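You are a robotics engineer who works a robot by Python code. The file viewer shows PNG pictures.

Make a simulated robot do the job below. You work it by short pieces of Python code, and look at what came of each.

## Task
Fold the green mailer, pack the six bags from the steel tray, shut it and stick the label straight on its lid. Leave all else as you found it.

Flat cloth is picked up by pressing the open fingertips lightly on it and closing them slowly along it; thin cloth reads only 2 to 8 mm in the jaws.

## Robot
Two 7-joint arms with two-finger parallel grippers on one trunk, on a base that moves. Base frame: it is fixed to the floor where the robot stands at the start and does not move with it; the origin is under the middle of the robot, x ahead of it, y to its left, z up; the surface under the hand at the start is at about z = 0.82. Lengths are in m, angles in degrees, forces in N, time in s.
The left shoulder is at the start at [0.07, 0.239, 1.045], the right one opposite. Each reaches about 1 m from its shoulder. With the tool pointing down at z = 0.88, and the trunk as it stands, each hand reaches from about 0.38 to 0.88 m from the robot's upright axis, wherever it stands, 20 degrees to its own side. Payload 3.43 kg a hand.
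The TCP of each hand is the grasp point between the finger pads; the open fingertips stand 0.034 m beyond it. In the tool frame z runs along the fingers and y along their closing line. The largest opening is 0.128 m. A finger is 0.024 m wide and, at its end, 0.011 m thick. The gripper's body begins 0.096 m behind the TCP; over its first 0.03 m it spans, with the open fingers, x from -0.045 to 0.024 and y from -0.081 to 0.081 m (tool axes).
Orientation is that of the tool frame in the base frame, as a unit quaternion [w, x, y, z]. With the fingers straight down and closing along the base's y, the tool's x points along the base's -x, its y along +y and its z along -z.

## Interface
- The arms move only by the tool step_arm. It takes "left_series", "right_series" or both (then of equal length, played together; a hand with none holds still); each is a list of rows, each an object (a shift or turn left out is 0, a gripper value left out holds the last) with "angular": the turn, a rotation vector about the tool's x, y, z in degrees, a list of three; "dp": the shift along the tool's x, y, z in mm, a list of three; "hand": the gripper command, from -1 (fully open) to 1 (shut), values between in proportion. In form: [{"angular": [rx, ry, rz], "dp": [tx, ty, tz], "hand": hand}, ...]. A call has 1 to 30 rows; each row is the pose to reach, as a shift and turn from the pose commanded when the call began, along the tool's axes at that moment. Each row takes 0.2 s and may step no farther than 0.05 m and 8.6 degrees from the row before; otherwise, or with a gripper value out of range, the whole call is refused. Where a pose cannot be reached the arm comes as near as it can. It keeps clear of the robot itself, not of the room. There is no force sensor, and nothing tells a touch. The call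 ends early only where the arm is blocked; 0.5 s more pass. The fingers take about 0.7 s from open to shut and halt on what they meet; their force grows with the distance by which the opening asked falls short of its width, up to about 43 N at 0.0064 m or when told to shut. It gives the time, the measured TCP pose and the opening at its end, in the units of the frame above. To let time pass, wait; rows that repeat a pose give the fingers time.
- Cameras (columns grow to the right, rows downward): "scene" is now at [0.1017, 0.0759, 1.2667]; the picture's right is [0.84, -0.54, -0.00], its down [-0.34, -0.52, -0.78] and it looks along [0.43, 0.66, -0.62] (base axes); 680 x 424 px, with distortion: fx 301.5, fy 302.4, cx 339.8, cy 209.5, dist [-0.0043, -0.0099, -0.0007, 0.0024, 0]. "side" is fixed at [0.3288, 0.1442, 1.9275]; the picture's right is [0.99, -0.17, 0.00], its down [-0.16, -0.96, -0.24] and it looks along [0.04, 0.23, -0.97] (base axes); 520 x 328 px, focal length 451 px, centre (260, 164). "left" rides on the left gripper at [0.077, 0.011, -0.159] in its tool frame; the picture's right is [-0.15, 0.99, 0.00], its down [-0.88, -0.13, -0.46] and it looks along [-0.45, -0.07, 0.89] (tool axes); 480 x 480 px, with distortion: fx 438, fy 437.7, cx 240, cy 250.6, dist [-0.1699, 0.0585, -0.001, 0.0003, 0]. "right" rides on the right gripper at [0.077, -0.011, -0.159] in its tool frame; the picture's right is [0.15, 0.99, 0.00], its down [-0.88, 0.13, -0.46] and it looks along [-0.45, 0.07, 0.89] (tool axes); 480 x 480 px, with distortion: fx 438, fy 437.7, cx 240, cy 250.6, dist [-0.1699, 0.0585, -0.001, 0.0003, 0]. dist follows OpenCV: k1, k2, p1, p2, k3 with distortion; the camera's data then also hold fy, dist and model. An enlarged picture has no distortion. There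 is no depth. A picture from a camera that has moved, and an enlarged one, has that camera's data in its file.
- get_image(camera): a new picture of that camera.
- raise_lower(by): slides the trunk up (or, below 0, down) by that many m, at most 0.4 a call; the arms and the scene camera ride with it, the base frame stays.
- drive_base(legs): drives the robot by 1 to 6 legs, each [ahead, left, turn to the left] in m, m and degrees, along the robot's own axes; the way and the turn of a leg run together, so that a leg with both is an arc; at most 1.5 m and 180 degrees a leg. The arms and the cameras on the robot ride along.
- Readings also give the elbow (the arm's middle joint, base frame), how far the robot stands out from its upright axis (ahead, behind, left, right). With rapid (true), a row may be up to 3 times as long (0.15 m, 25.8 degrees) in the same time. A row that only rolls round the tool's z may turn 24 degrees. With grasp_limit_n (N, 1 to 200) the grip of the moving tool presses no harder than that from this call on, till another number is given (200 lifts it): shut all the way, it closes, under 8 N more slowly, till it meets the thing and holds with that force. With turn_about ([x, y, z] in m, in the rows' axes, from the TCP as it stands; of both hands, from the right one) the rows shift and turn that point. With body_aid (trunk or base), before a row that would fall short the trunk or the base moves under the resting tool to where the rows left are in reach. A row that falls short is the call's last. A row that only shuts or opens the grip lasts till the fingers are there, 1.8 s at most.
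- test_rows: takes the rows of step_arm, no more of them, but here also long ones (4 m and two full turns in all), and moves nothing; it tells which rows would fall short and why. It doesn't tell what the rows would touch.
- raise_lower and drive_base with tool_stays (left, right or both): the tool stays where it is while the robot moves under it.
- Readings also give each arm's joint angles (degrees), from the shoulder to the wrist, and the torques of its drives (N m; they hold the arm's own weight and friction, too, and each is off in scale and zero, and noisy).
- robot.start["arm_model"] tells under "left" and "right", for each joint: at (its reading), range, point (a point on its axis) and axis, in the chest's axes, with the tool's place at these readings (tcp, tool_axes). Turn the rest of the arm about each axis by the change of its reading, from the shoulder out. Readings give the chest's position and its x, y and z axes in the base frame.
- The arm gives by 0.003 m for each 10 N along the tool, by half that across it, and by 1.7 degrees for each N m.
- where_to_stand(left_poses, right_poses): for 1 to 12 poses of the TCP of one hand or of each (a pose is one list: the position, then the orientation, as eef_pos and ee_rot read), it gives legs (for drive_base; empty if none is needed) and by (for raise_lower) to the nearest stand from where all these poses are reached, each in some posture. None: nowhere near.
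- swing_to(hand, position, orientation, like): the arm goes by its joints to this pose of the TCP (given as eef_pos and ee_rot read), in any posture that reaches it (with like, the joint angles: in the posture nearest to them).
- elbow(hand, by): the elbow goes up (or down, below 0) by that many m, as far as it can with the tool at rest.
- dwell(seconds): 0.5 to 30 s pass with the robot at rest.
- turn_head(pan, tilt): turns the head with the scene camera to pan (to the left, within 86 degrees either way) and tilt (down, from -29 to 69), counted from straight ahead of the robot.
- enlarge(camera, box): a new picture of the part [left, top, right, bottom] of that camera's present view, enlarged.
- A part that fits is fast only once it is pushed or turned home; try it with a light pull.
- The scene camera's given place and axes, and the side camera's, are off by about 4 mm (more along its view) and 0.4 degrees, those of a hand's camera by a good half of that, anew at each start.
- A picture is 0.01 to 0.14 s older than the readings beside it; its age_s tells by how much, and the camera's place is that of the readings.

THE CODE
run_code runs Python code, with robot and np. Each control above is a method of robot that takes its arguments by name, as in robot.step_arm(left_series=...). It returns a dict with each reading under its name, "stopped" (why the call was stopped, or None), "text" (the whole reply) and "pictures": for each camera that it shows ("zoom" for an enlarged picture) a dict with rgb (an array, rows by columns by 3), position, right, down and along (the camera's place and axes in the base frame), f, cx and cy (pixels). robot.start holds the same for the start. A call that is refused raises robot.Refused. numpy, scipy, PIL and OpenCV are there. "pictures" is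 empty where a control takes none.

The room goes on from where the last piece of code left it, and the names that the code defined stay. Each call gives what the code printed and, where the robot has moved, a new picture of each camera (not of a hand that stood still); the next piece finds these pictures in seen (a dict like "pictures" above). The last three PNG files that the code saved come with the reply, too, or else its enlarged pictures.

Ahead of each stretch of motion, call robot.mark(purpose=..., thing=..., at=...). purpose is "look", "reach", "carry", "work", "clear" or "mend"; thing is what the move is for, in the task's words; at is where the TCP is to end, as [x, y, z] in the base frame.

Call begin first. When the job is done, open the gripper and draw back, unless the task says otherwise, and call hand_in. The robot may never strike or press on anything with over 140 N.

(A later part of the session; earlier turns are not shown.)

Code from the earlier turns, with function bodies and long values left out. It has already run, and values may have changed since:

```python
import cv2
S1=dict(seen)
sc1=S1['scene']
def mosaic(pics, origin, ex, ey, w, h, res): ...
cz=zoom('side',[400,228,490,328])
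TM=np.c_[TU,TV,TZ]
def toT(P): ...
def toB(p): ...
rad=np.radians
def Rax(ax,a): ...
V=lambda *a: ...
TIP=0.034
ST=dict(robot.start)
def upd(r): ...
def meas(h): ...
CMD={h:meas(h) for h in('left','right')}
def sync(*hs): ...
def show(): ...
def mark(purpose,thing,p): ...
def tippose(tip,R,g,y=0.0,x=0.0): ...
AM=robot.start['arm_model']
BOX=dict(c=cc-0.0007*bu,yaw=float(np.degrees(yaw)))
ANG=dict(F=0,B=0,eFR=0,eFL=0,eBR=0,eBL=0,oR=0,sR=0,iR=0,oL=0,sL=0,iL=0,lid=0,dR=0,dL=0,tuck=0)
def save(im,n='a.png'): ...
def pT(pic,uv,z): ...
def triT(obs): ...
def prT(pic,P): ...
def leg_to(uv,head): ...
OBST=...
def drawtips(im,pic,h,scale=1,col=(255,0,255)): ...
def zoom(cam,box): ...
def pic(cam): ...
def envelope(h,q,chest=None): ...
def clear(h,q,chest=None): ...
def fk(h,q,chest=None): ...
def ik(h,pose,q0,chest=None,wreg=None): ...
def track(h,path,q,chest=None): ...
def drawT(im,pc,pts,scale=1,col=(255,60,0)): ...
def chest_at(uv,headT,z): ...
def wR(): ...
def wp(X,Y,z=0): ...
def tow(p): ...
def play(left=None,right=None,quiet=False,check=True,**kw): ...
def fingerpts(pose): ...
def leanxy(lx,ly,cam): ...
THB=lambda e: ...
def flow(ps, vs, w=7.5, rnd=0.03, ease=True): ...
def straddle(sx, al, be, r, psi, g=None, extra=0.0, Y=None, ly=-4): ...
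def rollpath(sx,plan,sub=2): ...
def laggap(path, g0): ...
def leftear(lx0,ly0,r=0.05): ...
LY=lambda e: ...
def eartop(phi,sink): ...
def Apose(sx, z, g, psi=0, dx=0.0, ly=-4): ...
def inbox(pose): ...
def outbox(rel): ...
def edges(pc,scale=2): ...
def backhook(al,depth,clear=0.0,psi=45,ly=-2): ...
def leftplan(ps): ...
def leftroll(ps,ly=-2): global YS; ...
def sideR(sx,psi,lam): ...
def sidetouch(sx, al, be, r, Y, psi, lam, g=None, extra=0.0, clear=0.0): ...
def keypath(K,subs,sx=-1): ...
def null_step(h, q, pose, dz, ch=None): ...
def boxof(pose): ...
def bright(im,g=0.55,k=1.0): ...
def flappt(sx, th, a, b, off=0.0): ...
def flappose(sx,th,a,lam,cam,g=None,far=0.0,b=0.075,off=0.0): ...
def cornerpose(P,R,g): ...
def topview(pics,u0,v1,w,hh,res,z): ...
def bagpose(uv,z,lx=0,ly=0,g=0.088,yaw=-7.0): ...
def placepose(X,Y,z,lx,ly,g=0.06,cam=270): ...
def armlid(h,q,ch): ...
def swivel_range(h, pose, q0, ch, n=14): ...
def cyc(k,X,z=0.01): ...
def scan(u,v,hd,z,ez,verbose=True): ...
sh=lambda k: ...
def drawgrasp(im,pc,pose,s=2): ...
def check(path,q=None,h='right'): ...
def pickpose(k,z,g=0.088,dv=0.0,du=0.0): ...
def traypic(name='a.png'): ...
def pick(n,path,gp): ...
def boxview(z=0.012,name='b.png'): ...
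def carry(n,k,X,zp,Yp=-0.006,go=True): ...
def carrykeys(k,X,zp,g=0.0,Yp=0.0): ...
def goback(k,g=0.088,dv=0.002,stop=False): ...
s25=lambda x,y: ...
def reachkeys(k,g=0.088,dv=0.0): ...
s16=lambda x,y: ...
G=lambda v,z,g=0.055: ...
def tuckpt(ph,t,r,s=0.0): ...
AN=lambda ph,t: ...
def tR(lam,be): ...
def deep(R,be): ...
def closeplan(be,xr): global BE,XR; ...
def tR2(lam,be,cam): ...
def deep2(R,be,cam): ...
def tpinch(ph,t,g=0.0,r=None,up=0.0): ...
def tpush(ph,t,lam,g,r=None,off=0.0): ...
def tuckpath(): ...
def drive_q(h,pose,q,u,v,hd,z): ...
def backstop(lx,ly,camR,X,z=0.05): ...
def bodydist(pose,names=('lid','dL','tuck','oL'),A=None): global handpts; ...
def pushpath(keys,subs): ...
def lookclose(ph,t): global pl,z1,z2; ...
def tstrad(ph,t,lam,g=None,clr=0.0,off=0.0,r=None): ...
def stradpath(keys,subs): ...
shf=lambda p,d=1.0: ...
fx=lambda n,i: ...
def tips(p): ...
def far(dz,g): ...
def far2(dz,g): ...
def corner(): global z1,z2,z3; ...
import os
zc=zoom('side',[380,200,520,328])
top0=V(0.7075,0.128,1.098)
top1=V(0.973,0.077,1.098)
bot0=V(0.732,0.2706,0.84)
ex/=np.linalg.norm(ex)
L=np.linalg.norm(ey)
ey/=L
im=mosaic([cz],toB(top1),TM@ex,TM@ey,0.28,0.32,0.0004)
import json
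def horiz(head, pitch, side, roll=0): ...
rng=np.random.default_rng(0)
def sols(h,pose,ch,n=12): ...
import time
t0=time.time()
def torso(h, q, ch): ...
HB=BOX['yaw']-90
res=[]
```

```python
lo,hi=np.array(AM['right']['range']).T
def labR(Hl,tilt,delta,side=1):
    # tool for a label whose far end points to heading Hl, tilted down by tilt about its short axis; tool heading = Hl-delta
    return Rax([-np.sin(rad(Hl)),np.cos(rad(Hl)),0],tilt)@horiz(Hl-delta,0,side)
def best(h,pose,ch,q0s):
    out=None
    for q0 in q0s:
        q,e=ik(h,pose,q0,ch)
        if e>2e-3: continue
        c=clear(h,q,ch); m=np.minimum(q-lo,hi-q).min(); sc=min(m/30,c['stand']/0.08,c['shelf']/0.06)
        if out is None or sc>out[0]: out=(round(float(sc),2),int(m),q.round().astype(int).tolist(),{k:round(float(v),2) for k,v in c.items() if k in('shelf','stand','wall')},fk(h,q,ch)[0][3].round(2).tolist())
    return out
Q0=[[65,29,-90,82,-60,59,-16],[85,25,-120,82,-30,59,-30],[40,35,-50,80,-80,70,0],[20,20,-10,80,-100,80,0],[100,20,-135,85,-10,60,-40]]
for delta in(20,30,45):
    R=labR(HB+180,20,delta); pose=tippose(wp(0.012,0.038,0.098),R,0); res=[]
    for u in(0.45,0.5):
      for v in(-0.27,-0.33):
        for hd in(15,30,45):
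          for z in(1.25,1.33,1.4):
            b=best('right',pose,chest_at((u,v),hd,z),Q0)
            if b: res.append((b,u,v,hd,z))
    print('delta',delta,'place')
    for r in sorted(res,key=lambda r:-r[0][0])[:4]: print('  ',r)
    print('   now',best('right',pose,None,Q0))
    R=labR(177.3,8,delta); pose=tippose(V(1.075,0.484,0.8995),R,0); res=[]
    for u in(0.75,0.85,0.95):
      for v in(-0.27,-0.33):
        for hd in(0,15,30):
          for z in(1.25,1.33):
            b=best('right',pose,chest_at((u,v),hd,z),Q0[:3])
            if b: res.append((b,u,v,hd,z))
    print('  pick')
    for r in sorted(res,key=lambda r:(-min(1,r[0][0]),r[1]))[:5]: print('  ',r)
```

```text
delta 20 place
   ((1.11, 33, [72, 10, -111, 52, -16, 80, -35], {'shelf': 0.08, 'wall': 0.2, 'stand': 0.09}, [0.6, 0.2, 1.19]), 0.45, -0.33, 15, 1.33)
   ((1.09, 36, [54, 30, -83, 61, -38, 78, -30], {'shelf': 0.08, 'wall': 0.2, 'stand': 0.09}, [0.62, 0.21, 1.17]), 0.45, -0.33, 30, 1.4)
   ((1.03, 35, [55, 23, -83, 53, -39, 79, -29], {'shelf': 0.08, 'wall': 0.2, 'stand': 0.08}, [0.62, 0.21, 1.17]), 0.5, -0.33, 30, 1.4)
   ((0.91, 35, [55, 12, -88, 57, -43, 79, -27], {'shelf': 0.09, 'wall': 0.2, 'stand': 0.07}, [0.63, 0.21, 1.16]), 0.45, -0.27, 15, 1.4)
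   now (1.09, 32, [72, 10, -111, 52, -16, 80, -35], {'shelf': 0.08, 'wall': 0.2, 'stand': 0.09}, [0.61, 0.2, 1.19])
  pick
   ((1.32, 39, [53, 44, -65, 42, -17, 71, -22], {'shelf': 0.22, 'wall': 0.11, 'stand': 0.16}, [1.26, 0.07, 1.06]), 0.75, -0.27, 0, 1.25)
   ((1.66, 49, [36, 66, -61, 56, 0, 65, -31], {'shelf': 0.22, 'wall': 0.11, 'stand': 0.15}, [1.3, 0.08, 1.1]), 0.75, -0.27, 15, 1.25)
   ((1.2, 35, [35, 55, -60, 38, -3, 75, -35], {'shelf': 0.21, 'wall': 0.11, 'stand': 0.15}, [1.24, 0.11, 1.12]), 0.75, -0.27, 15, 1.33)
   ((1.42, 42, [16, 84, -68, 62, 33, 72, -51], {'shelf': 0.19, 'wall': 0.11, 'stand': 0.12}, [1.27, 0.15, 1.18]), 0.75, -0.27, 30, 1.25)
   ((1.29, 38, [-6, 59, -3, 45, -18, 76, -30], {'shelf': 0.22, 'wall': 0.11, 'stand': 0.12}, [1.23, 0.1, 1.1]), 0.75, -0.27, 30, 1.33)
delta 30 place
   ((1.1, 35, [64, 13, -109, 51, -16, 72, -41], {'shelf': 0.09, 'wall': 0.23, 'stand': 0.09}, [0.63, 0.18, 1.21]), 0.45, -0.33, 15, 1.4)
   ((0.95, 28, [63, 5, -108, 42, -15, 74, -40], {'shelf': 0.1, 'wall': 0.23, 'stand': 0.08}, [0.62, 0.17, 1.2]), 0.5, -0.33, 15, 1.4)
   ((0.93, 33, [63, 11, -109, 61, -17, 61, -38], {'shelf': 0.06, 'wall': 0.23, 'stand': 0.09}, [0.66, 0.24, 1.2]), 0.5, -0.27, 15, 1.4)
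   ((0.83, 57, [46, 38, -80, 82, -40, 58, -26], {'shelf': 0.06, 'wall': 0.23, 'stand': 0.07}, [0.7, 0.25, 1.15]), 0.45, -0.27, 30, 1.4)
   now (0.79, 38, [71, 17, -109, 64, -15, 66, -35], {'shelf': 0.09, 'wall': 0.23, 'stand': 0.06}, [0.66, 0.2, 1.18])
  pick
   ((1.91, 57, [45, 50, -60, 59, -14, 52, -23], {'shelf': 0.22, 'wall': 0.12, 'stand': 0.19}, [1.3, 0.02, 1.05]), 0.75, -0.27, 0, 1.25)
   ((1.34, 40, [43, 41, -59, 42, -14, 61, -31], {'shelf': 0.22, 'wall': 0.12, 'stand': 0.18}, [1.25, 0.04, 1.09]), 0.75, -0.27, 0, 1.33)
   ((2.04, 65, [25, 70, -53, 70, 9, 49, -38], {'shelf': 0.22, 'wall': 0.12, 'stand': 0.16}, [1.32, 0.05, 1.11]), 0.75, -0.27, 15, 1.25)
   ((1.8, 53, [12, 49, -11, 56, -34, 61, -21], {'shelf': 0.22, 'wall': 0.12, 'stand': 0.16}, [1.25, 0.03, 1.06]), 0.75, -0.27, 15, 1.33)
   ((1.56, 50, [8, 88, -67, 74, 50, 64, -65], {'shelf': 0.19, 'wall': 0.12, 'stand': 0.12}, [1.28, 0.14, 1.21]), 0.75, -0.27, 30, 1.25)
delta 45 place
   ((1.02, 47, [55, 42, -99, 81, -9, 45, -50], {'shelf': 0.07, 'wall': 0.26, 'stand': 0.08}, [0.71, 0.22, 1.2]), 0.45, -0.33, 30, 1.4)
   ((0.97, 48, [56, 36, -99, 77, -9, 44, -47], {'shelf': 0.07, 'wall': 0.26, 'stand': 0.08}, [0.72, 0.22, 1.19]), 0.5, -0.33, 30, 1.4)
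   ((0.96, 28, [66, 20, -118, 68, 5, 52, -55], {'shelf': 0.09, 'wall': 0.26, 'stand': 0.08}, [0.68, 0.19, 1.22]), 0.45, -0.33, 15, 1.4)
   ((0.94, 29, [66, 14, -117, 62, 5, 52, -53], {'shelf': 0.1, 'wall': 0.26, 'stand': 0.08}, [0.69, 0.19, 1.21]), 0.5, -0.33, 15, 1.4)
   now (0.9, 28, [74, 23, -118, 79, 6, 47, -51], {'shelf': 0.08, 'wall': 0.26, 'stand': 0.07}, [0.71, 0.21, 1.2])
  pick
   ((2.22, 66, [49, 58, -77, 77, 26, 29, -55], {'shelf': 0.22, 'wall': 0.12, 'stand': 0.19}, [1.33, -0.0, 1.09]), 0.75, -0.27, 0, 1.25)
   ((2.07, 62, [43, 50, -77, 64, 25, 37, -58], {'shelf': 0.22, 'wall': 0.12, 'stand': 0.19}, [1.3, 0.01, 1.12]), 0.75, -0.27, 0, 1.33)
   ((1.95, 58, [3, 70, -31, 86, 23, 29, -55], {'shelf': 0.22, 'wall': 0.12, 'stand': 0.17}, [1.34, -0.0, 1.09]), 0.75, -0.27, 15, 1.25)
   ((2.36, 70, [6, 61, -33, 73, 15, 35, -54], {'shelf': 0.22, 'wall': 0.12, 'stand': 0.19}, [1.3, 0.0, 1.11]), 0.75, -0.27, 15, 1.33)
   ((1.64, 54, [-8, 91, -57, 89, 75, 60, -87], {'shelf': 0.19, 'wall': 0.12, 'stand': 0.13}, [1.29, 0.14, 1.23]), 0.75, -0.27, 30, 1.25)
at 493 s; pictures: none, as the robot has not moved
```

```python
b0=toT([*ST['robot x, y, heading'][:2],0])[:2]; print(b0)
PS=V(0.84,-0.29); zc=ST['chest position'][2]
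def sweep(h,q,a,b,n=9):
    out={}
    for s in np.linspace(0,1,n):
        for k,v in clear(h,q,chest_at(a+(b-a)*s,15,zc)).items(): out[k]=min(out.get(k,9),round(float(v),3))
    return out
DEL=20
Rpick=labR(177.3,6,DEL); pick=tippose(V(1.075,0.484,0.8995),Rpick,0.03); pre=(pick[0]+V(0.06,-0.005,0.03),labR(177.3,12,DEL),0.03)
a=CMD['right']; q0=np.array(ST['right_joint angles']); res=[]; t0=time.time()
for tu in(0.36,0.44):
  for tv in(0.26,0.32):
    for tz in(1.0,1.05):
      for Hl in(205,225,245):
        for tilt in(10,25):
          tr=tippose(V(tu,tv,tz),labR(Hl,tilt,DEL),0.03)
          p1=flow([a,(a[0]+wR()@V(0.004,0.02,0.03),a[1],0.0),tr],[0.03,0.04,0.045])
          Q,e,mg,cl=track('right',p1,q0)
          if e>0.003: continue
          sw=sweep('right',Q[-1],b0,PS)
          res.append((min(sw['stand'],sw['shelf'],sw['wall']),tu,tv,tz,Hl,tilt,len(p1),int(mg.min()),{k:sw[k] for k in('stand','shelf','wall')},cl['stand'],Q[-1].round(),fk('right',Q[-1])[0][3].round(2)))
for r in sorted(res,key=lambda r:-r[0])[:12]: print(r)
print(time.time()-t0)
```

```text
[ 0.452  -0.3271]
(0.047, 0.36, 0.26, 1.0, 205, 25, 9, 39, {'stand': 0.047, 'shelf': 0.065, 'wall': 0.197}, 0.043, array([ 61.,  51., -85., 104., -52.,  25.,  14.]), array([0.9 , 0.13, 1.19]))
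(0.047, 0.44, 0.26, 1.0, 225, 25, 7, 52, {'stand': 0.047, 'shelf': 0.051, 'wall': 0.141}, 0.045, array([ 61.,  51., -79.,  88., -38.,  59., -10.]), array([0.91, 0.13, 1.19]))
(0.045, 0.36, 0.26, 1.0, 225, 25, 7, 52, {'stand': 0.045, 'shelf': 0.048, 'wall': 0.141}, 0.044, array([ 62.,  43., -80.,  87., -41.,  54.,  -4.]), array([0.85, 0.16, 1.18]))
(0.044, 0.36, 0.32, 1.0, 205, 25, 9, 51, {'stand': 0.044, 'shelf': 0.056, 'wall': 0.137}, 0.043, array([ 61.,  47., -81.,  92., -46.,  33.,   8.]), array([0.88, 0.15, 1.18]))
(0.043, 0.44, 0.26, 1.0, 205, 25, 9, 38, {'stand': 0.043, 'shelf': 0.065, 'wall': 0.197}, 0.042, array([ 56.,  60., -80., 105., -44.,  32.,   3.]), array([0.96, 0.09, 1.2 ]))
(0.043, 0.44, 0.32, 1.0, 205, 25, 9, 50, {'stand': 0.043, 'shelf': 0.058, 'wall': 0.137}, 0.042, array([ 58.,  55., -77.,  93., -41.,  39.,  -0.]), array([0.93, 0.11, 1.19]))
(0.039, 0.44, 0.32, 1.05, 225, 10, 8, 39, {'stand': 0.039, 'shelf': 0.045, 'wall': 0.068}, 0.038, array([ 60.,  44., -73.,  68., -25.,  75., -13.]), array([0.86, 0.15, 1.17]))
(0.037, 0.36, 0.32, 1.05, 225, 10, 8, 45, {'stand': 0.037, 'shelf': 0.046, 'wall': 0.068}, 0.035, array([ 61.,  37., -73.,  67., -27.,  70., -10.]), array([0.81, 0.17, 1.16]))
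(0.036, 0.36, 0.26, 1.05, 245, 10, 7, 26, {'stand': 0.047, 'shelf': 0.036, 'wall': 0.086}, 0.046, array([ 65.,  30., -78.,  59., -28.,  89., -15.]), array([0.76, 0.19, 1.17]))
(0.036, 0.44, 0.32, 1.0, 225, 25, 7, 47, {'stand': 0.053, 'shelf': 0.036, 'wall': 0.081}, 0.046, array([ 63.,  45., -78.,  73., -36.,  67., -13.]), array([0.87, 0.16, 1.19]))
(0.035, 0.44, 0.26, 1.05, 245, 10, 7, 22, {'stand': 0.053, 'shelf': 0.035, 'wall': 0.086}, 0.047, array([ 64.,  38., -79.,  63., -26.,  93., -17.]), array([0.81, 0.18, 1.18]))
(0.033, 0.36, 0.32, 1.0, 225, 25, 7, 51, {'stand': 0.052, 'shelf': 0.033, 'wall': 0.081}, 0.046, array([ 64.,  38., -78.,  72., -39.,  63.,  -9.]), array([0.81, 0.18, 1.18]))
2.503401041030884
at 493 s; pictures: none, as the robot has not moved
```

```python
import glob
js=sorted(glob.glob('pics/*.json')); print(json.load(open(js[0])).keys())
L=toB(V(1.03,0.485,0.9)); c=[]
for j in js:
    d=json.load(open(j))
    try:
        rel=L-np.array(d['position']); zz=rel@np.array(d['along']); x=rel@np.array(d['right'])/zz*d['f']+d['cx']; y=rel@np.array(d['down'])/zz*d['f']+d['cy']
    except Exception as ex: continue
    if zz>0 and 0<x<2*d['cx'] and 0<y<2*d['cy']: c.append((round(d['f']/zz),j,toT(d['position']).round(2).tolist(),int(x),int(y)))
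print(len(c))
for r in sorted(c,reverse=True)[:25]: print(r)
```

```text
dict_keys(['position', 'right', 'down', 'along', 'f', 'cx', 'cy', 'fy', 'dist', 'model', 'age_s'])
211
(864, 'pics/365_zoom.json', [0.49, -0.28, 1.54], 1069, 5)
(781, 'pics/013_zoom.json', [0.66, -0.33, 1.28], 443, 471)
(745, 'pics/253_zoom.json', [0.48, -0.34, 1.54], 903, 72)
(744, 'pics/327_zoom.json', [0.48, -0.34, 1.54], 902, 72)
(723, 'pics/011_zoom.json', [0.66, -0.33, 1.28], 830, 13)
(662, 'pics/010_zoom.json', [0.66, -0.33, 1.28], 298, 87)
(618, 'pics/142_zoom.json', [-0.1, -0.1, 0.96], 90, 30)
(605, 'pics/158_zoom.json', [0.44, -0.32, 1.44], 880, 13)
(479, 'pics/711_left.json', [0.09, 0.11, 1.17], 476, 199)
(479, 'pics/708_left.json', [0.09, 0.11, 1.17], 476, 199)
(474, 'pics/684_left.json', [0.09, 0.21, 1.19], 423, 158)
(459, 'pics/678_left.json', [0.08, 0.22, 1.24], 406, 143)
(459, 'pics/675_left.json', [0.08, 0.22, 1.24], 406, 143)
(452, 'pics/084_zoom.json', [-0.2, -0.16, 0.86], 516, 279)
(449, 'pics/703_left.json', [0.06, 0.01, 1.05], 372, 84)
(449, 'pics/696_left.json', [0.06, 0.01, 1.05], 372, 84)
(449, 'pics/693_left.json', [0.06, 0.01, 1.05], 372, 84)
(438, 'pics/690_left.json', [0.08, 0.1, 1.11], 216, 111)
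(438, 'pics/687_left.json', [0.08, 0.1, 1.11], 216, 111)
(438, 'pics/496_left.json', [-0.05, 0.24, 1.03], 452, 226)
(438, 'pics/493_left.json', [-0.05, 0.24, 1.03], 452, 226)
(422, 'pics/490_left.json', [-0.09, 0.23, 1.06], 457, 281)
(422, 'pics/487_left.json', [-0.09, 0.23, 1.06], 457, 281)
(420, 'pics/484_left.json', [-0.13, 0.31, 1.1], 440, 384)
(420, 'pics/482_left.json', [-0.13, 0.31, 1.1], 440, 384)
at 493 s; pictures: none, as the robot has not moved
```

```python
OBST['disp']=(V(0.95,0.42,0.83),V(1.067,0.545,0.903))
chP=chest_at(PS,15,zc); res=[]
for tu in(0.36,0.44):
  for tv in(0.27,0.31):
    for tz in(1.0,1.04):
      for Hl in(190,205,215):
        for tilt in(25,35,45):
          tr=tippose(V(tu,tv,tz),labR(Hl,tilt,DEL),0.03)
          p1=flow([a,(a[0]+wR()@V(0.004,0.02,0.03),a[1],0.0),tr],[0.03,0.04,0.045])
          Q,e,mg,cl=track('right',p1,q0)
          if e>0.003: continue
          sw=sweep('right',Q[-1],b0,PS)
          tr2=(tr[0]+V(*(PS-b0),0),tr[1],tr[2])
          p2=flow([tr2,tippose(V(1.10,0.44,1.0),labR(180,18,DEL),0.03),pre],[0.045,0.045,0.03],rnd=0.06)
          Q2,e2,mg2,cl2=track('right',p2,Q[-1],chP)
          res.append((min(sw['stand'],sw['shelf'],sw['wall'],cl2['stand'],cl2['shelf']),tu,tv,tz,Hl,tilt,len(p1),int(mg.min()),{k:sw[k] for k in('stand','shelf')},cl['stand'],Q[-1].round().astype(int).tolist(),fk('right',Q[-1])[0][3].round(2).tolist(),round(e2,3),int(mg2.min()),{k:cl2[k] for k in('stand','shelf','disp')},Q2[-1].round().astype(int).tolist()))
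for r in sorted(res,key=lambda r:-r[0])[:8]: print(r)
```

```text
(0.059, 0.36, 0.31, 1.0, 190, 25, 11, 37, {'stand': 0.059, 'shelf': 0.061}, 0.046, [75, 50, -104, 107, -65, 2, 37], [0.9, 0.16, 1.24], 0.0, 37, {'stand': 0.102, 'shelf': 0.064, 'disp': 0.019}, [30, 57, -43, 52, -20, 64, -25])
(0.05, 0.44, 0.31, 1.0, 190, 25, 11, 36, {'stand': 0.05, 'shelf': 0.061}, 0.043, [61, 60, -87, 108, -53, 14, 19], [0.96, 0.1, 1.21], 0.0, 37, {'stand': 0.116, 'shelf': 0.064, 'disp': 0.019}, [32, 58, -50, 52, -14, 63, -27])
(0.046, 0.36, 0.27, 1.0, 205, 25, 9, 41, {'stand': 0.046, 'shelf': 0.062}, 0.043, [61, 50, -84, 102, -51, 26, 13], [0.9, 0.14, 1.19], 0.0, 41, {'stand': 0.093, 'shelf': 0.064, 'disp': 0.019}, [34, 59, -54, 52, -11, 63, -29])
(0.045, 0.44, 0.31, 1.0, 215, 25, 8, 52, {'stand': 0.045, 'shelf': 0.049}, 0.044, [60, 52, -77, 86, -38, 52, -7], [0.91, 0.13, 1.19], 0.0, 49, {'stand': 0.143, 'shelf': 0.058, 'disp': 0.019}, [37, 60, -61, 52, -6, 63, -31])
(0.044, 0.36, 0.31, 1.0, 205, 25, 9, 49, {'stand': 0.044, 'shelf': 0.059}, 0.042, [61, 48, -81, 95, -47, 32, 9], [0.88, 0.14, 1.18], 0.0, 48, {'stand': 0.126, 'shelf': 0.063, 'disp': 0.019}, [34, 59, -54, 52, -11, 63, -29])
(0.044, 0.36, 0.31, 1.0, 215, 25, 8, 52, {'stand': 0.044, 'shelf': 0.047}, 0.043, [62, 44, -79, 85, -42, 47, -1], [0.86, 0.16, 1.18], 0.0, 49, {'stand': 0.129, 'shelf': 0.051, 'disp': 0.019}, [36, 60, -58, 52, -8, 63, -30])
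(0.044, 0.44, 0.27, 1.0, 205, 25, 9, 40, {'stand': 0.044, 'shelf': 0.062}, 0.042, [57, 59, -79, 103, -43, 33, 3], [0.95, 0.1, 1.2], 0.0, 41, {'stand': 0.108, 'shelf': 0.064, 'disp': 0.019}, [36, 60, -58, 52, -8, 63, -30])
(0.043, 0.44, 0.27, 1.0, 215, 25, 8, 49, {'stand': 0.043, 'shelf': 0.059}, 0.043, [58, 55, -78, 95, -40, 47, -5], [0.93, 0.11, 1.19], 0.0, 49, {'stand': 0.112, 'shelf': 0.064, 'disp': 0.019}, [37, 60, -61, 52, -6, 63, -31])
at 493 s; pictures: none, as the robot has not moved
```

```python
a=CMD['right']; tr=tippose(V(0.37,0.30,1.0),labR(203,25,DEL),0.03)
pr_=flow([a,(a[0]+wR()@V(0.004,0.02,0.03),a[1],0.0),tr],[0.02,0.035,0.045])
pr_=[(p[0],p[1],0.0 if i<4 else 0.03) for i,p in enumerate(pr_)]
qr=check(pr_); print(sweep('right',qr,b0,PS),qr.round())
l=CMD['left']; e=V(0,np.cos(rad(24)),np.sin(rad(24)))
l1=(l[0]+wR()@(-e*0.009+V(0,0,0.006)),l[1],0.083); l2=(l1[0]+V(0,0,0.06),l[1],0.083)
LW=tippose(wp(-0.05,-0.06,0.165),tR2(15,-32,180),0.0)
pl_=[l1]+flow([l1,l2,(LW[0],LW[1],0.083)],[0.015,0.025,0.025])
pl_=[(p[0],p[1],p[2] if tow(p[0])[2]<0.16 else 0.0) for p in pl_]
for p in pl_: print(tow(p[0]).round(3),p[2])
check(pl_,h='left')
mark('clear','green mailer (shut)',tr[0])
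play(left=pl_,right=pr_)
corner()
```

```text
9 rows; ik 0.0 margins [103.  52.  57.  45. 105.  54. 156.] {'shelf': 0.067, 'stand': 0.043, 'unit': 0.544} arm-lid 0.171 panels {'B': (0.007, 0), 'lid': (0.016, 0)} other hand 0.105 elbow end [0.899 0.135 1.187]
{'unit': 0.586, 'shelf': 0.061, 'wall': 0.164, 'bench': 0.628, 'disp': 0.092, 'stand': 0.045} [ 61.  50. -82.  99. -49.  28.  11.]
[ 0.036 -0.069  0.097] 0.083
[ 0.036 -0.069  0.105] 0.083
[ 0.036 -0.069  0.126] 0.083
[ 0.031 -0.069  0.149] 0.083
[ 0.013 -0.069  0.165] 0.0
[-0.01  -0.068  0.173] 0.0
[-0.033 -0.068  0.181] 0.0
[-0.056 -0.068  0.189] 0.0
[-0.068 -0.067  0.193] 0.0
9 rows; ik 0.0 margins [ 82.  67. 110.  14.  76.  31.  97.] {'shelf': 0.22, 'stand': 0.432, 'unit': 0.167} arm-lid 0.077 panels {'F': (0.013, 1), 'tuck': (-0.002, 6)} other hand 0.098 elbow end [-0.154 -0.245  1.111]
left p [0.1414 0.0599 1.0291] err mm [ 0.5 -0.6  1.2] rot err [-0.  -0.1 -0.3] gap 0.0 elbow [-0.155 -0.249  1.11 ] q [32.1, 52.4, -32.5, 125.9, 88.5, -84.1, -63.7]
right p [0.4018 0.2991 1.0138] err mm [ 0.6 -1.5  0.3] rot err [ 0.2 -0.1  0.2] gap 0.03 elbow [0.904 0.133 1.188] q [60.7, 50.8, -81.8, 99.5, -49.9, 28.2, 11.6]
at 496 s; pictures: scene, right, left, side, a.png, b.png, c.png
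```

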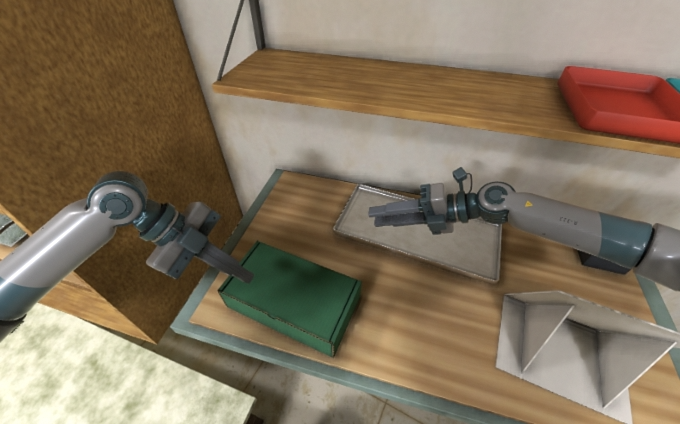

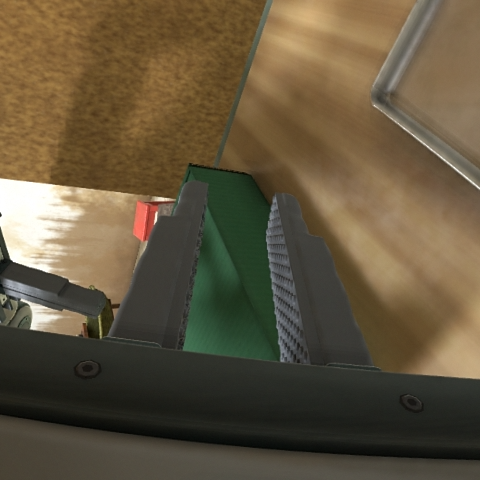

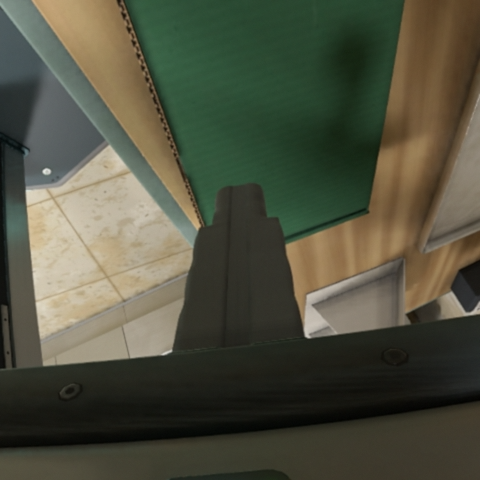

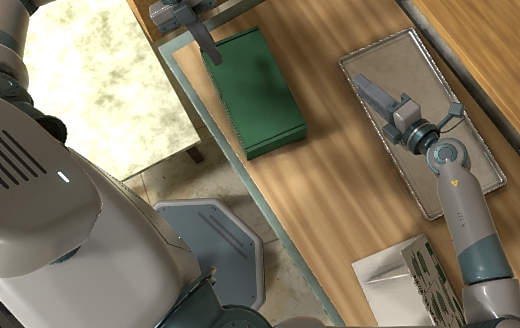

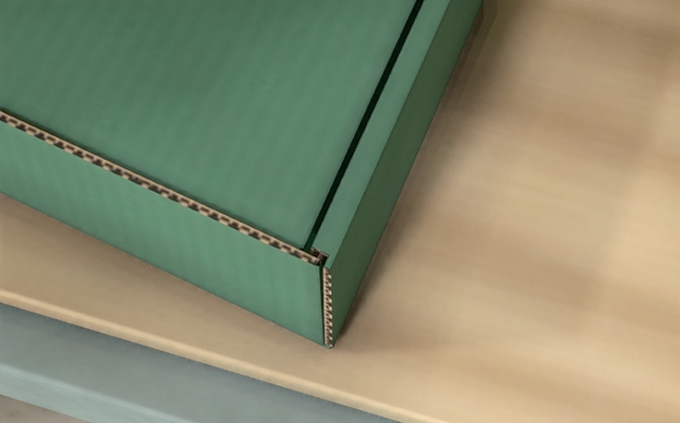

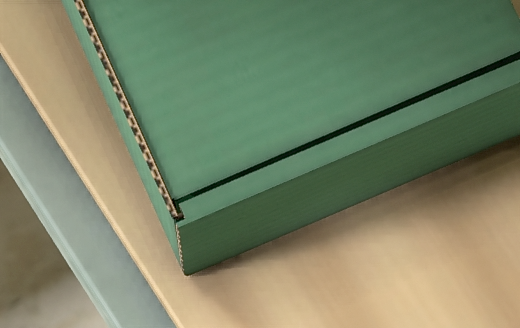

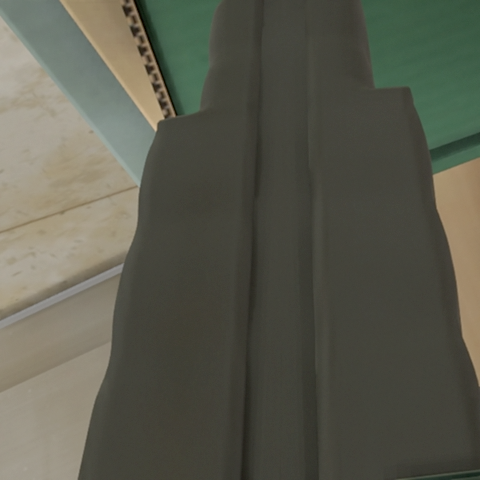

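```python
ANG.update(lid=89.5,tuck=90,F=89.5,B=90.5,dR=90,dL=90)
zc1=zoom('side',[385,228,475,328]); zc2=zoom('side',[400,228,460,266]); zc3=zoom('side',[410,262,470,300]); zc4=zoom('side',[420,292,480,328])
top0=V(0.7075,0.128,1.098); top1=V(0.973,0.077,1.098)
im=mosaic([zc1,zc2,zc3,zc4],toB(top1),TM@ex,TM@ey,0.29,0.36,0.0004); save(bright(im,0.7),'a.png')
zd=zoom('scene',[560,200,680,330]); save(zd['rgb'],'b.png')
zl=zoom('left',[380,230,480,330]); save(bright(zl['rgb'],0.7),'c.png')
print(sweep('right',np.array(ST['right_joint angles']),b0,PS),sweep('left',np.array(ST['left_joint angles']),b0,PS))
```

```text
{'unit': 0.589, 'shelf': 0.057, 'wall': 0.167, 'bench': 0.63, 'disp': 0.095, 'stand': 0.045} {'unit': 0.164, 'shelf': 0.183, 'wall': 0.44, 'bench': 0.497, 'disp': 0.47, 'stand': 0.145}
at 496 s; pictures: a.png, b.png, c.png
```

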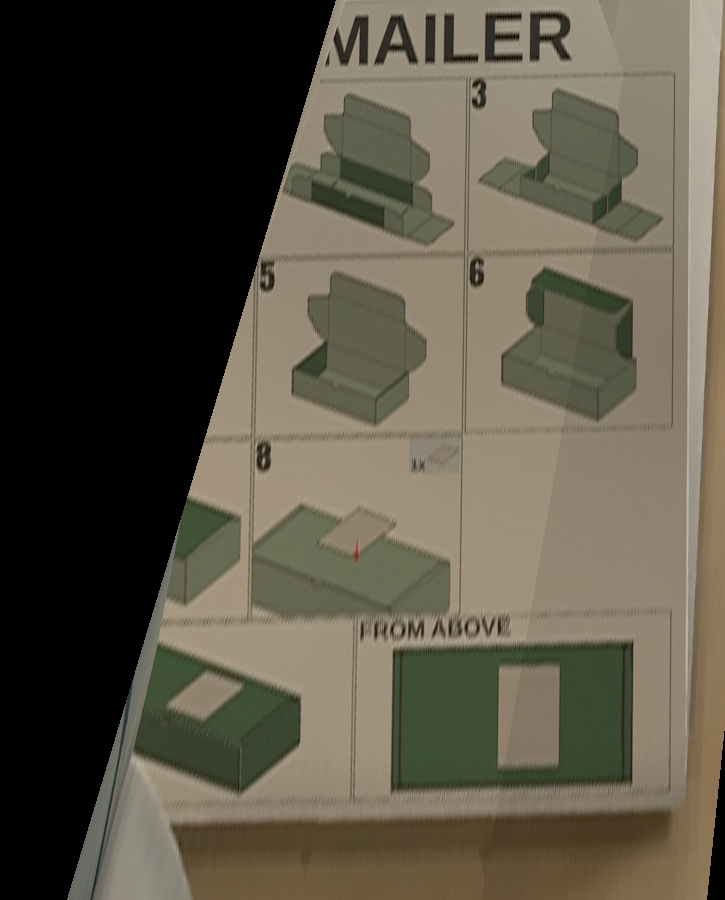

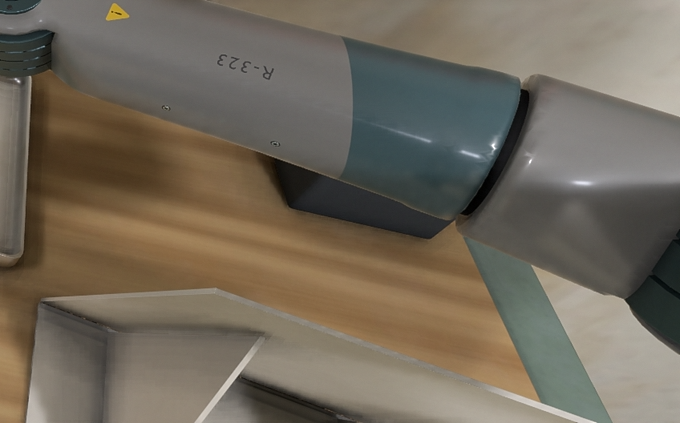

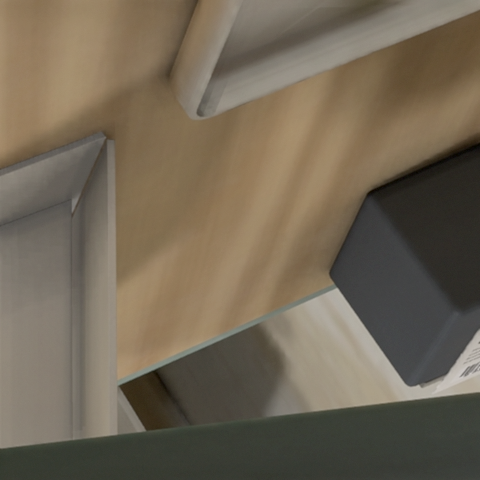

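```python
def drive_to(uv,head=38.0):
    x,y,h=ST['robot x, y, heading']; leg=leg_to(uv,head); print(leg)
    r=upd(robot.drive_base(legs=[leg])); print(r['stopped'],[l for l in r['text'].split('\n') if l.split(':')[0] not in robot.start and 'joints allow' not in l])
    sync('left','right'); show(); print(toT([*ST['robot x, y, heading'][:2],0])[:2],ST['robot x, y, heading'],ST['chest position']); return r
mark('reach','label',pick[0])
r=drive_to(PS)
```

```text
[-0.06463967333164553, -0.3843094096469022, 0.0]
None []
left p [0.5358 0.0996 1.0288] err mm [0. 0. 0.] rot err [0. 0. 0.] gap 0.0 elbow [ 0.244 -0.208  1.111] q [32.2, 52.4, -32.5, 125.8, 88.4, -84.1, -63.7]
right p [0.7955 0.3395 1.0136] err mm [0. 0. 0.] rot err [0. 0. 0.] gap 0.03 elbow [1.298 0.177 1.19 ] q [60.7, 50.8, -81.8, 99.5, -49.9, 28.2, 11.6]
[ 0.8562 -0.2945] [0.2545, -0.1612, 38.4] [0.2607, -0.1514, 1.327]
at 498 s; pictures: scene, right, left, side
```

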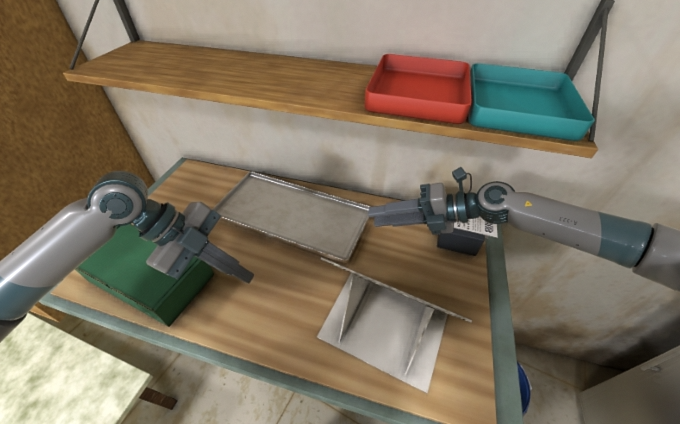

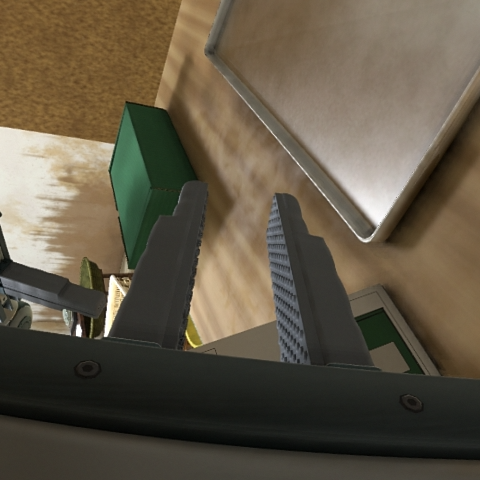

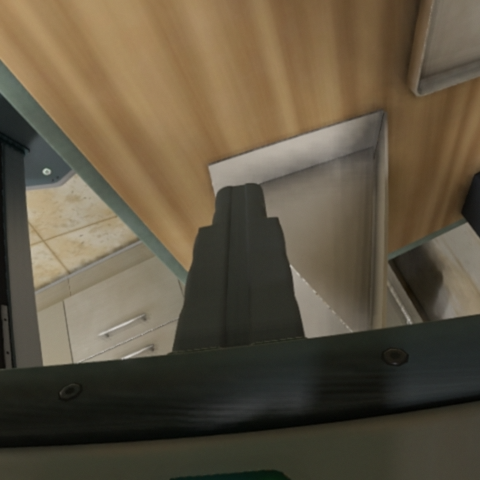

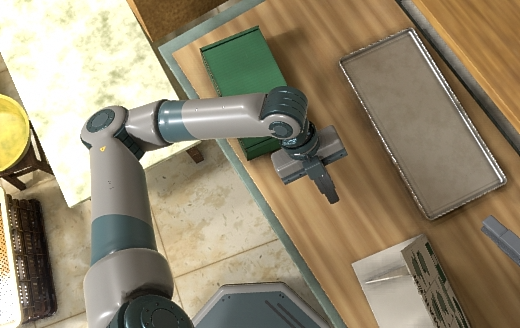

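```python
OBST['disp']=(V(0.95,0.42,0.83),V(1.098,0.545,0.903))
a=CMD['right']; a=(a[0],a[1],0.03); CMD['right']=a
pre=tippose(V(1.15,0.472,0.932),labR(177.3,12,DEL),0.03)
p2=flow([a,tippose(V(1.13,0.45,1.0),labR(180,17,DEL),0.03),pre],[0.045,0.045,0.025],rnd=0.06)
check(p2); Q,e,mg,cl=track('right',p2,np.array(ST['right_joint angles'])); print(cl,Q[-1].round())
def fingclear(path,box):
    return min(np.linalg.norm(np.maximum(0,np.maximum(box[0]-P,P-box[1])),axis=1).min() for P in map(fingerpts,path))
print('fingers-dispenser',fingclear(p2,OBST['disp']))
play(right=p2)
pr=pic('right'); zs1=zoom('scene',[420,180,520,260]); zr1=zoom('right',[140,100,340,300])
save(zs1['rgb'],'a.png'); save(cv2.resize(zr1['rgb'],None,fx=2,fy=2,interpolation=cv2.INTER_CUBIC),'b.png')
```

```text
12 rows; ik 0.0 margins [ 98.  76.  67.  45. 116.  54. 143.] {'shelf': 0.063, 'stand': 0.122, 'unit': 1.005} arm-lid 0.745 panels {} other hand 0.302 elbow end [1.381 0.07  1.144]
{'unit': 1.005, 'shelf': 0.063, 'wall': 0.12, 'bench': 0.906, 'disp': 0.019, 'stand': 0.122} [ 32.  62. -53.  56. -10.  61. -29.]
fingers-dispenser 0.05194685483677113
left p [0.5401 0.0997 1.0294] err mm [4.3 0.1 0.6] rot err [-0.   0.1 -0. ] gap 0.0 elbow [ 0.244 -0.206  1.109] q [32.2, 52.4, -32.6, 125.8, 88.5, -84.1, -63.7]
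right p [1.1817 0.4611 0.9402] err mm [1.  2.2 1.6] rot err [0.  0.1 0.3] gap 0.03 elbow [1.381 0.071 1.146] q [31.5, 61.7, -52.2, 56.3, -10.1, 61.1, -28.9]
at 502 s; pictures: scene, right, side, a.png, b.png
```

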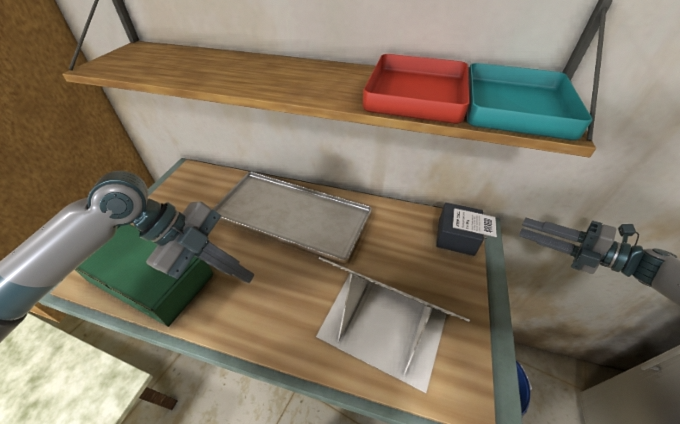

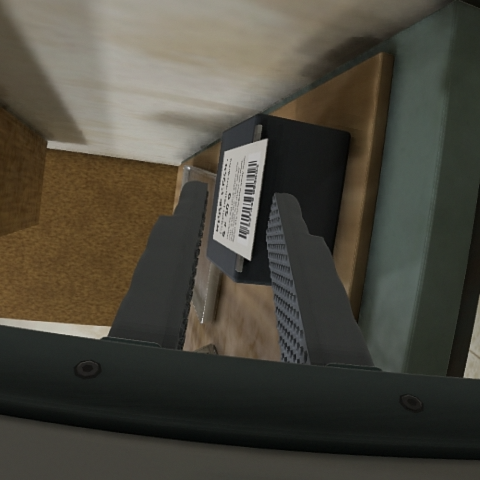

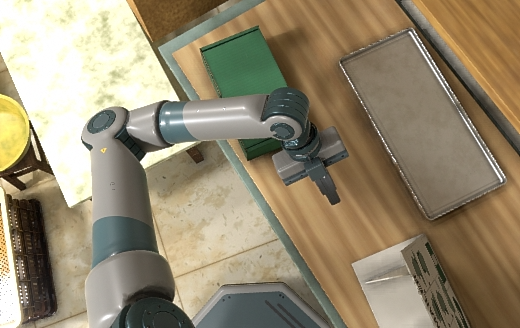

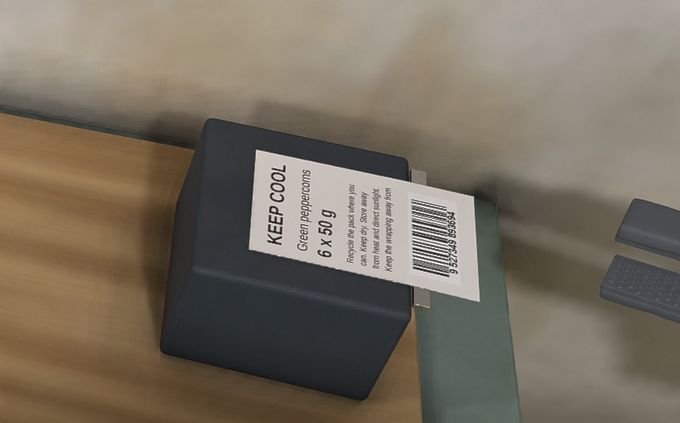

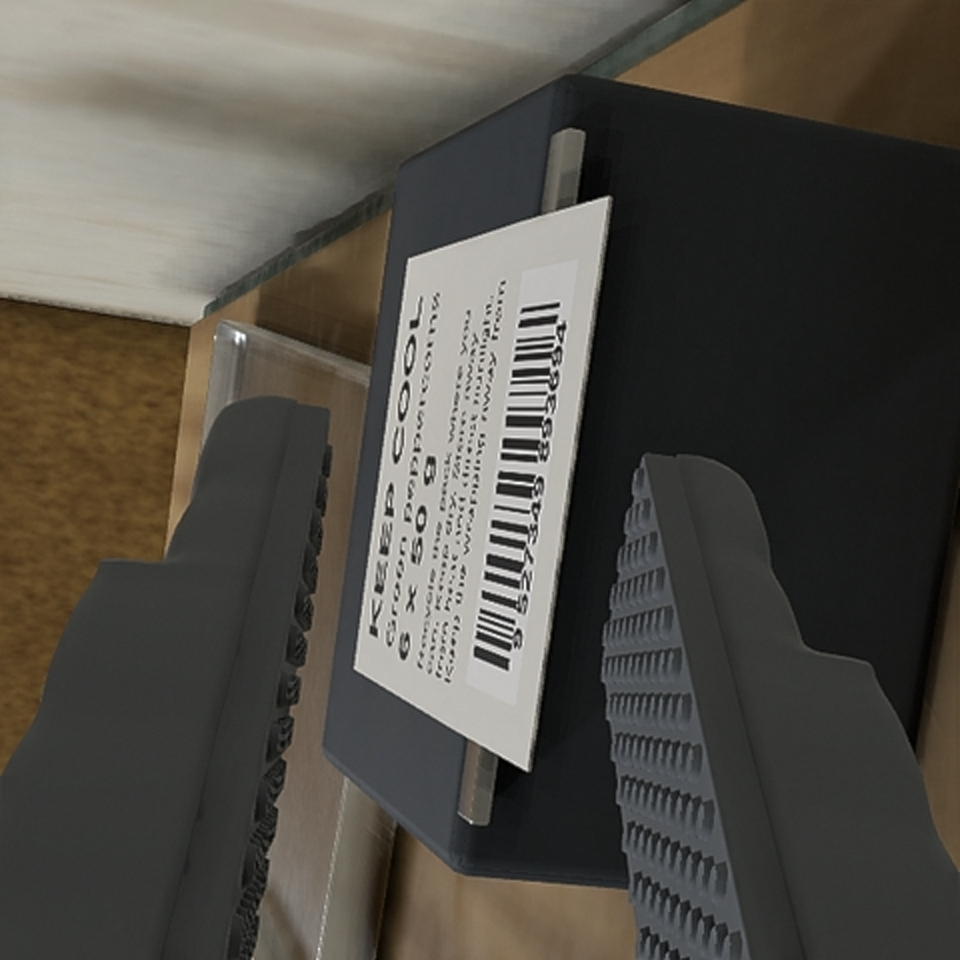

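```python
h2=lambda u,v:((u+0.5)/2-0.5,(v+0.5)/2-0.5)
LC={}
for n,a_,b_ in[('farB',(256,150),(408,258)),('farF',(249,250),(355,668)),('freeB',(473,196),(611,196)),('freeF',(479,301),(529,770)),('barB',(426,171),(568,128)),('barF',(429,306),(471,824))]:
    X,e=triT([(zs1,a_),(zr1,h2(*b_))]); LC[n]=X; print(n,X.round(4),e)
print(np.linalg.norm(LC['farB']-LC['freeB']),np.linalg.norm(LC['farF']-LC['freeF']),np.linalg.norm(LC['farB']-LC['farF']),np.linalg.norm(LC['freeB']-LC['freeF']))
d=(LC['farB']+LC['farF']-LC['freeB']-LC['freeF'])/2; print('heading',np.degrees(np.arctan2(d[1],d[0])),'slope',np.degrees(d[2]/0.112))
save(drawtips(cv2.resize(zr1['rgb'],None,fx=2,fy=2),zr1,'right',2),'b.png'); zs2=zoom('scene',[470,190,590,265]); save(drawtips(cv2.resize(zs2['rgb'],None,fx=2,fy=2),zs2,'right',2),'a.png')
```

```text
farB [0.9804 0.5243 0.9056] [0.0019 0.0019]
farF [0.9773 0.4481 0.9056] [0.0018 0.0018]
freeB [1.0936 0.5202 0.9042] [0.0015 0.0015]
freeF [1.0902 0.4439 0.9045] [0.0012 0.0012]
barB [1.0703 0.5329 0.9044] [0.0016 0.0016]
barF [1.0655 0.433  0.9049] [0.0008 0.0008]
0.1132951859453577 0.11302273794307426 0.07623686481477505 0.07639011645984092
heading 177.89319863225097 slope 0.6456779750833389
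at 502 s; pictures: b.png, a.png
```

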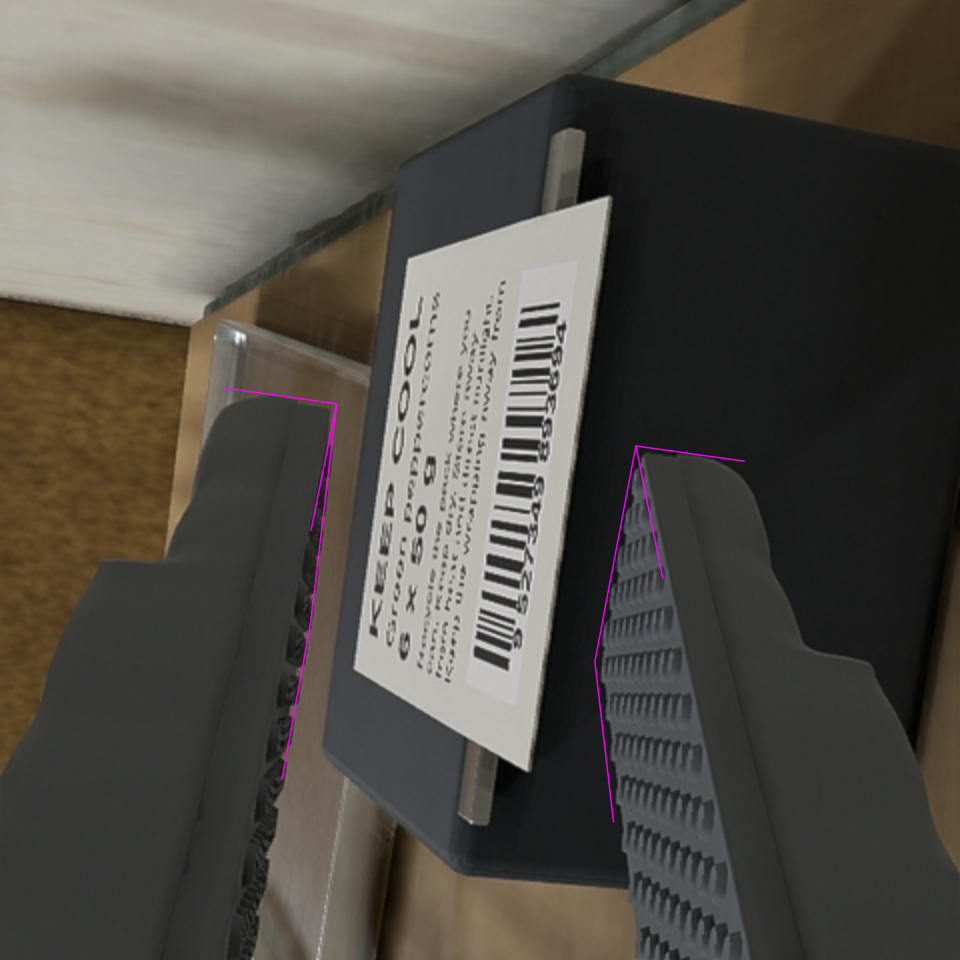

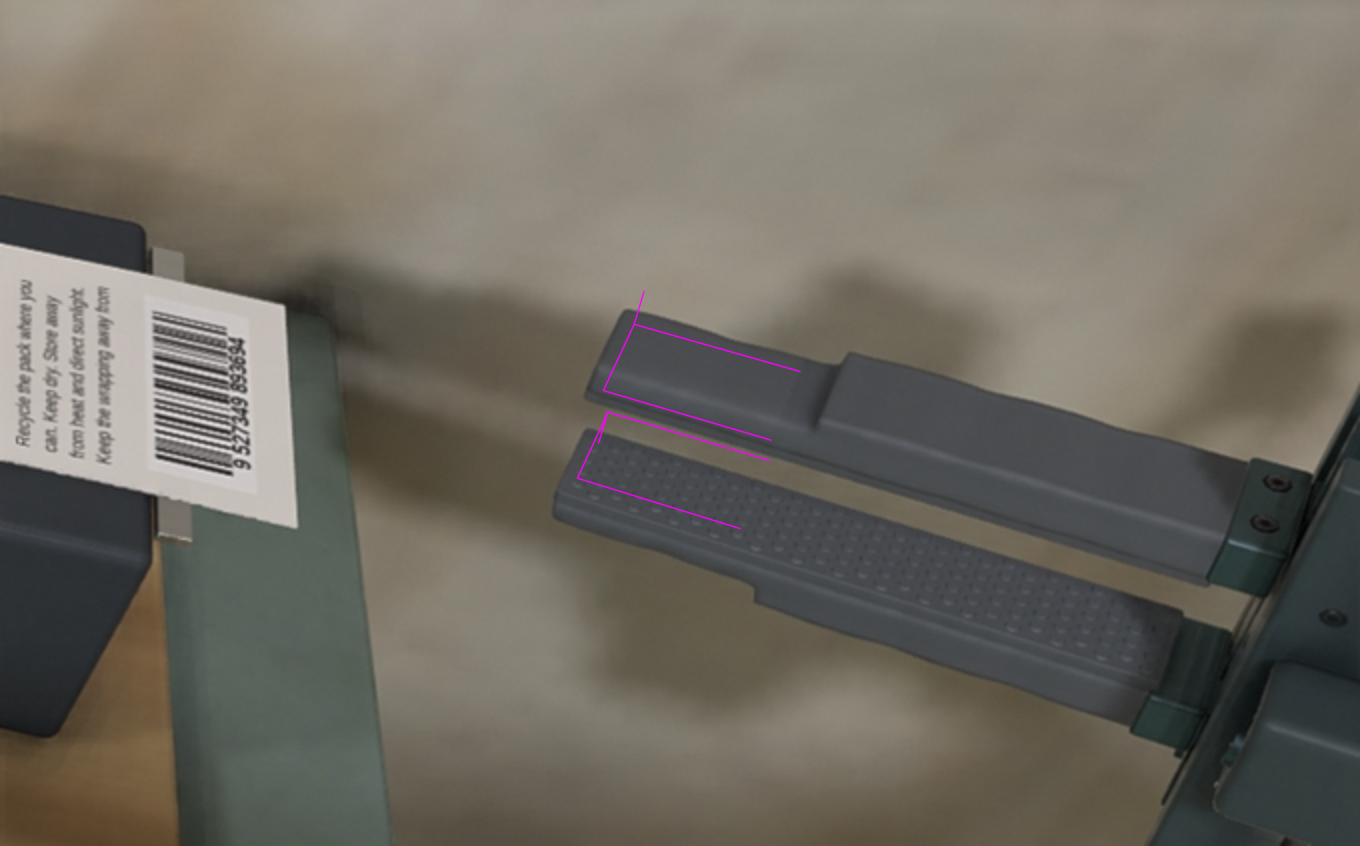

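```python
p,R,g=meas('right')
# lower pad's tip corners seen in zs2
low=[p+R@V(x,s*g/2,TIP) for s in(1,-1) for x in(.012,-.012)]; print(np.round(low,3)); print((prT(zs2,low)+0.5)*2-0.5, zs2['f'], zs1['f'])
off=(np.array([608,412])+np.array([578,478])-np.array([587,429])-np.array([555,496]))/2/2*zs1['f']/zs2['f']; print(off)
for n,a_,b_ in[('farB',(256,150),(408,258)),('farF',(249,250),(355,668)),('freeB',(473,196),(611,196)),('freeF',(479,301),(529,770)),('barB',(426,171),(568,128)),('barF',(429,306),(471,824))]:
    X,e=triT([(zs1,np.array(a_)+off),(zr1,h2(b_[0]+3,b_[1]-4))]); LC[n]=X; print(n,X.round(4),e)
print(np.linalg.norm(LC['farB']-LC['freeB']),np.linalg.norm(LC['farF']-LC['freeF']),np.linalg.norm(LC['farB']-LC['farF']),np.linalg.norm(LC['freeB']-LC['freeF']))
d=(LC['farB']+LC['farF']-LC['freeB']-LC['freeF'])/2; print('heading',np.degrees(np.arctan2(d[1],d[0])),'slope',np.degrees(d[2]/0.112))
```

```text
[[1.159 0.485 0.92 ]
 [1.15  0.463 0.918]
 [1.152 0.485 0.949]
 [1.143 0.463 0.947]]
[[607.3748 411.7117]
 [576.9203 477.6699]
 [633.705  323.7842]
 [602.8811 390.0694]] 1695.8 1599.1
[10.3727 -8.251 ]
farB [0.9849 0.5262 0.9079] [0.0006 0.0006]
farF [0.982  0.4507 0.9076] [0.0003 0.0003]
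freeB [1.0978 0.5216 0.9069] [0.0009 0.0009]
freeF [1.0948 0.4464 0.9068] [0.0006 0.0006]
barB [1.0745 0.5343 0.9071] [0.0009 0.0009]
barF [1.0701 0.4356 0.907 ] [0.001 0.001]
0.11292684877937519 0.11287090800709133 0.07547283249988404 0.07533808661010521
heading 177.73728563391506 slope 0.4570741080039601
at 502 s; pictures: none, as the robot has not moved
```

```python
a=CMD['right']; HL=177.7
pick=tippose(V(1.0785,0.4855,0.9057),labR(HL,3,DEL),0.024)
p3=flow([a,tippose(V(1.112,0.479,0.909),labR(HL,5,DEL),0.03),pick],[0.02,0.018,0.012],rnd=0.015)
p3=[(p[0],p[1],0.03 if i<2 else 0.024) for i,p in enumerate(p3)]
check(p3); print([ (p[0]+p[1]@V(0,0,TIP)).round(3).tolist() for p in p3])
mark('reach','label',pick[0]); play(right=p3)
p,R,g=meas('right'); print('tip',p+R@V(0,0,TIP))
zs1=zoom('scene',[440,185,540,250]); zr1=zoom('right',[140,100,340,300])
im=drawtips(cv2.resize(zr1['rgb'],None,fx=2,fy=2,interpolation=cv2.INTER_CUBIC),zr1,'right',2)
drawT(im,zr1,[LC[k] for k in('farB','farF','freeF','freeB','farB')],2); save(im,'b.png'); save(cv2.resize(zs1['rgb'],None,fx=2,fy=2,interpolation=cv2.INTER_CUBIC),'a.png')
```

```text
6 rows; ik 0.0 margins [ 97.  74.  95.  47. 154.  50. 140.] {'shelf': 0.21, 'stand': 0.22, 'unit': 1.323} arm-lid 0.963 panels {} other hand 0.625 elbow end [1.328 0.092 1.091]
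[[1.143, 0.473, 0.928], [1.128, 0.476, 0.919], [1.114, 0.479, 0.912], [1.099, 0.482, 0.908], [1.084, 0.484, 0.906], [1.078, 0.486, 0.906]]
left p [0.5398 0.0996 1.0293] err mm [4.  0.  0.5] rot err [-0.   0.1 -0.1] gap 0.0 elbow [ 0.244 -0.206  1.109] q [32.2, 52.4, -32.5, 125.8, 88.5, -84.1, -63.7]
right p [1.11   0.4741 0.9086] err mm [0.1 1.5 1.2] rot err [ 0.2 -0.2  0.1] gap 0.024 elbow [1.328 0.091 1.092] q [31.9, 50.8, -50.1, 48.6, -7.9, 64.3, -32.0]
tip [1.0785 0.4869 0.9069]
at 504 s; pictures: scene, right, side, b.png, a.png
```

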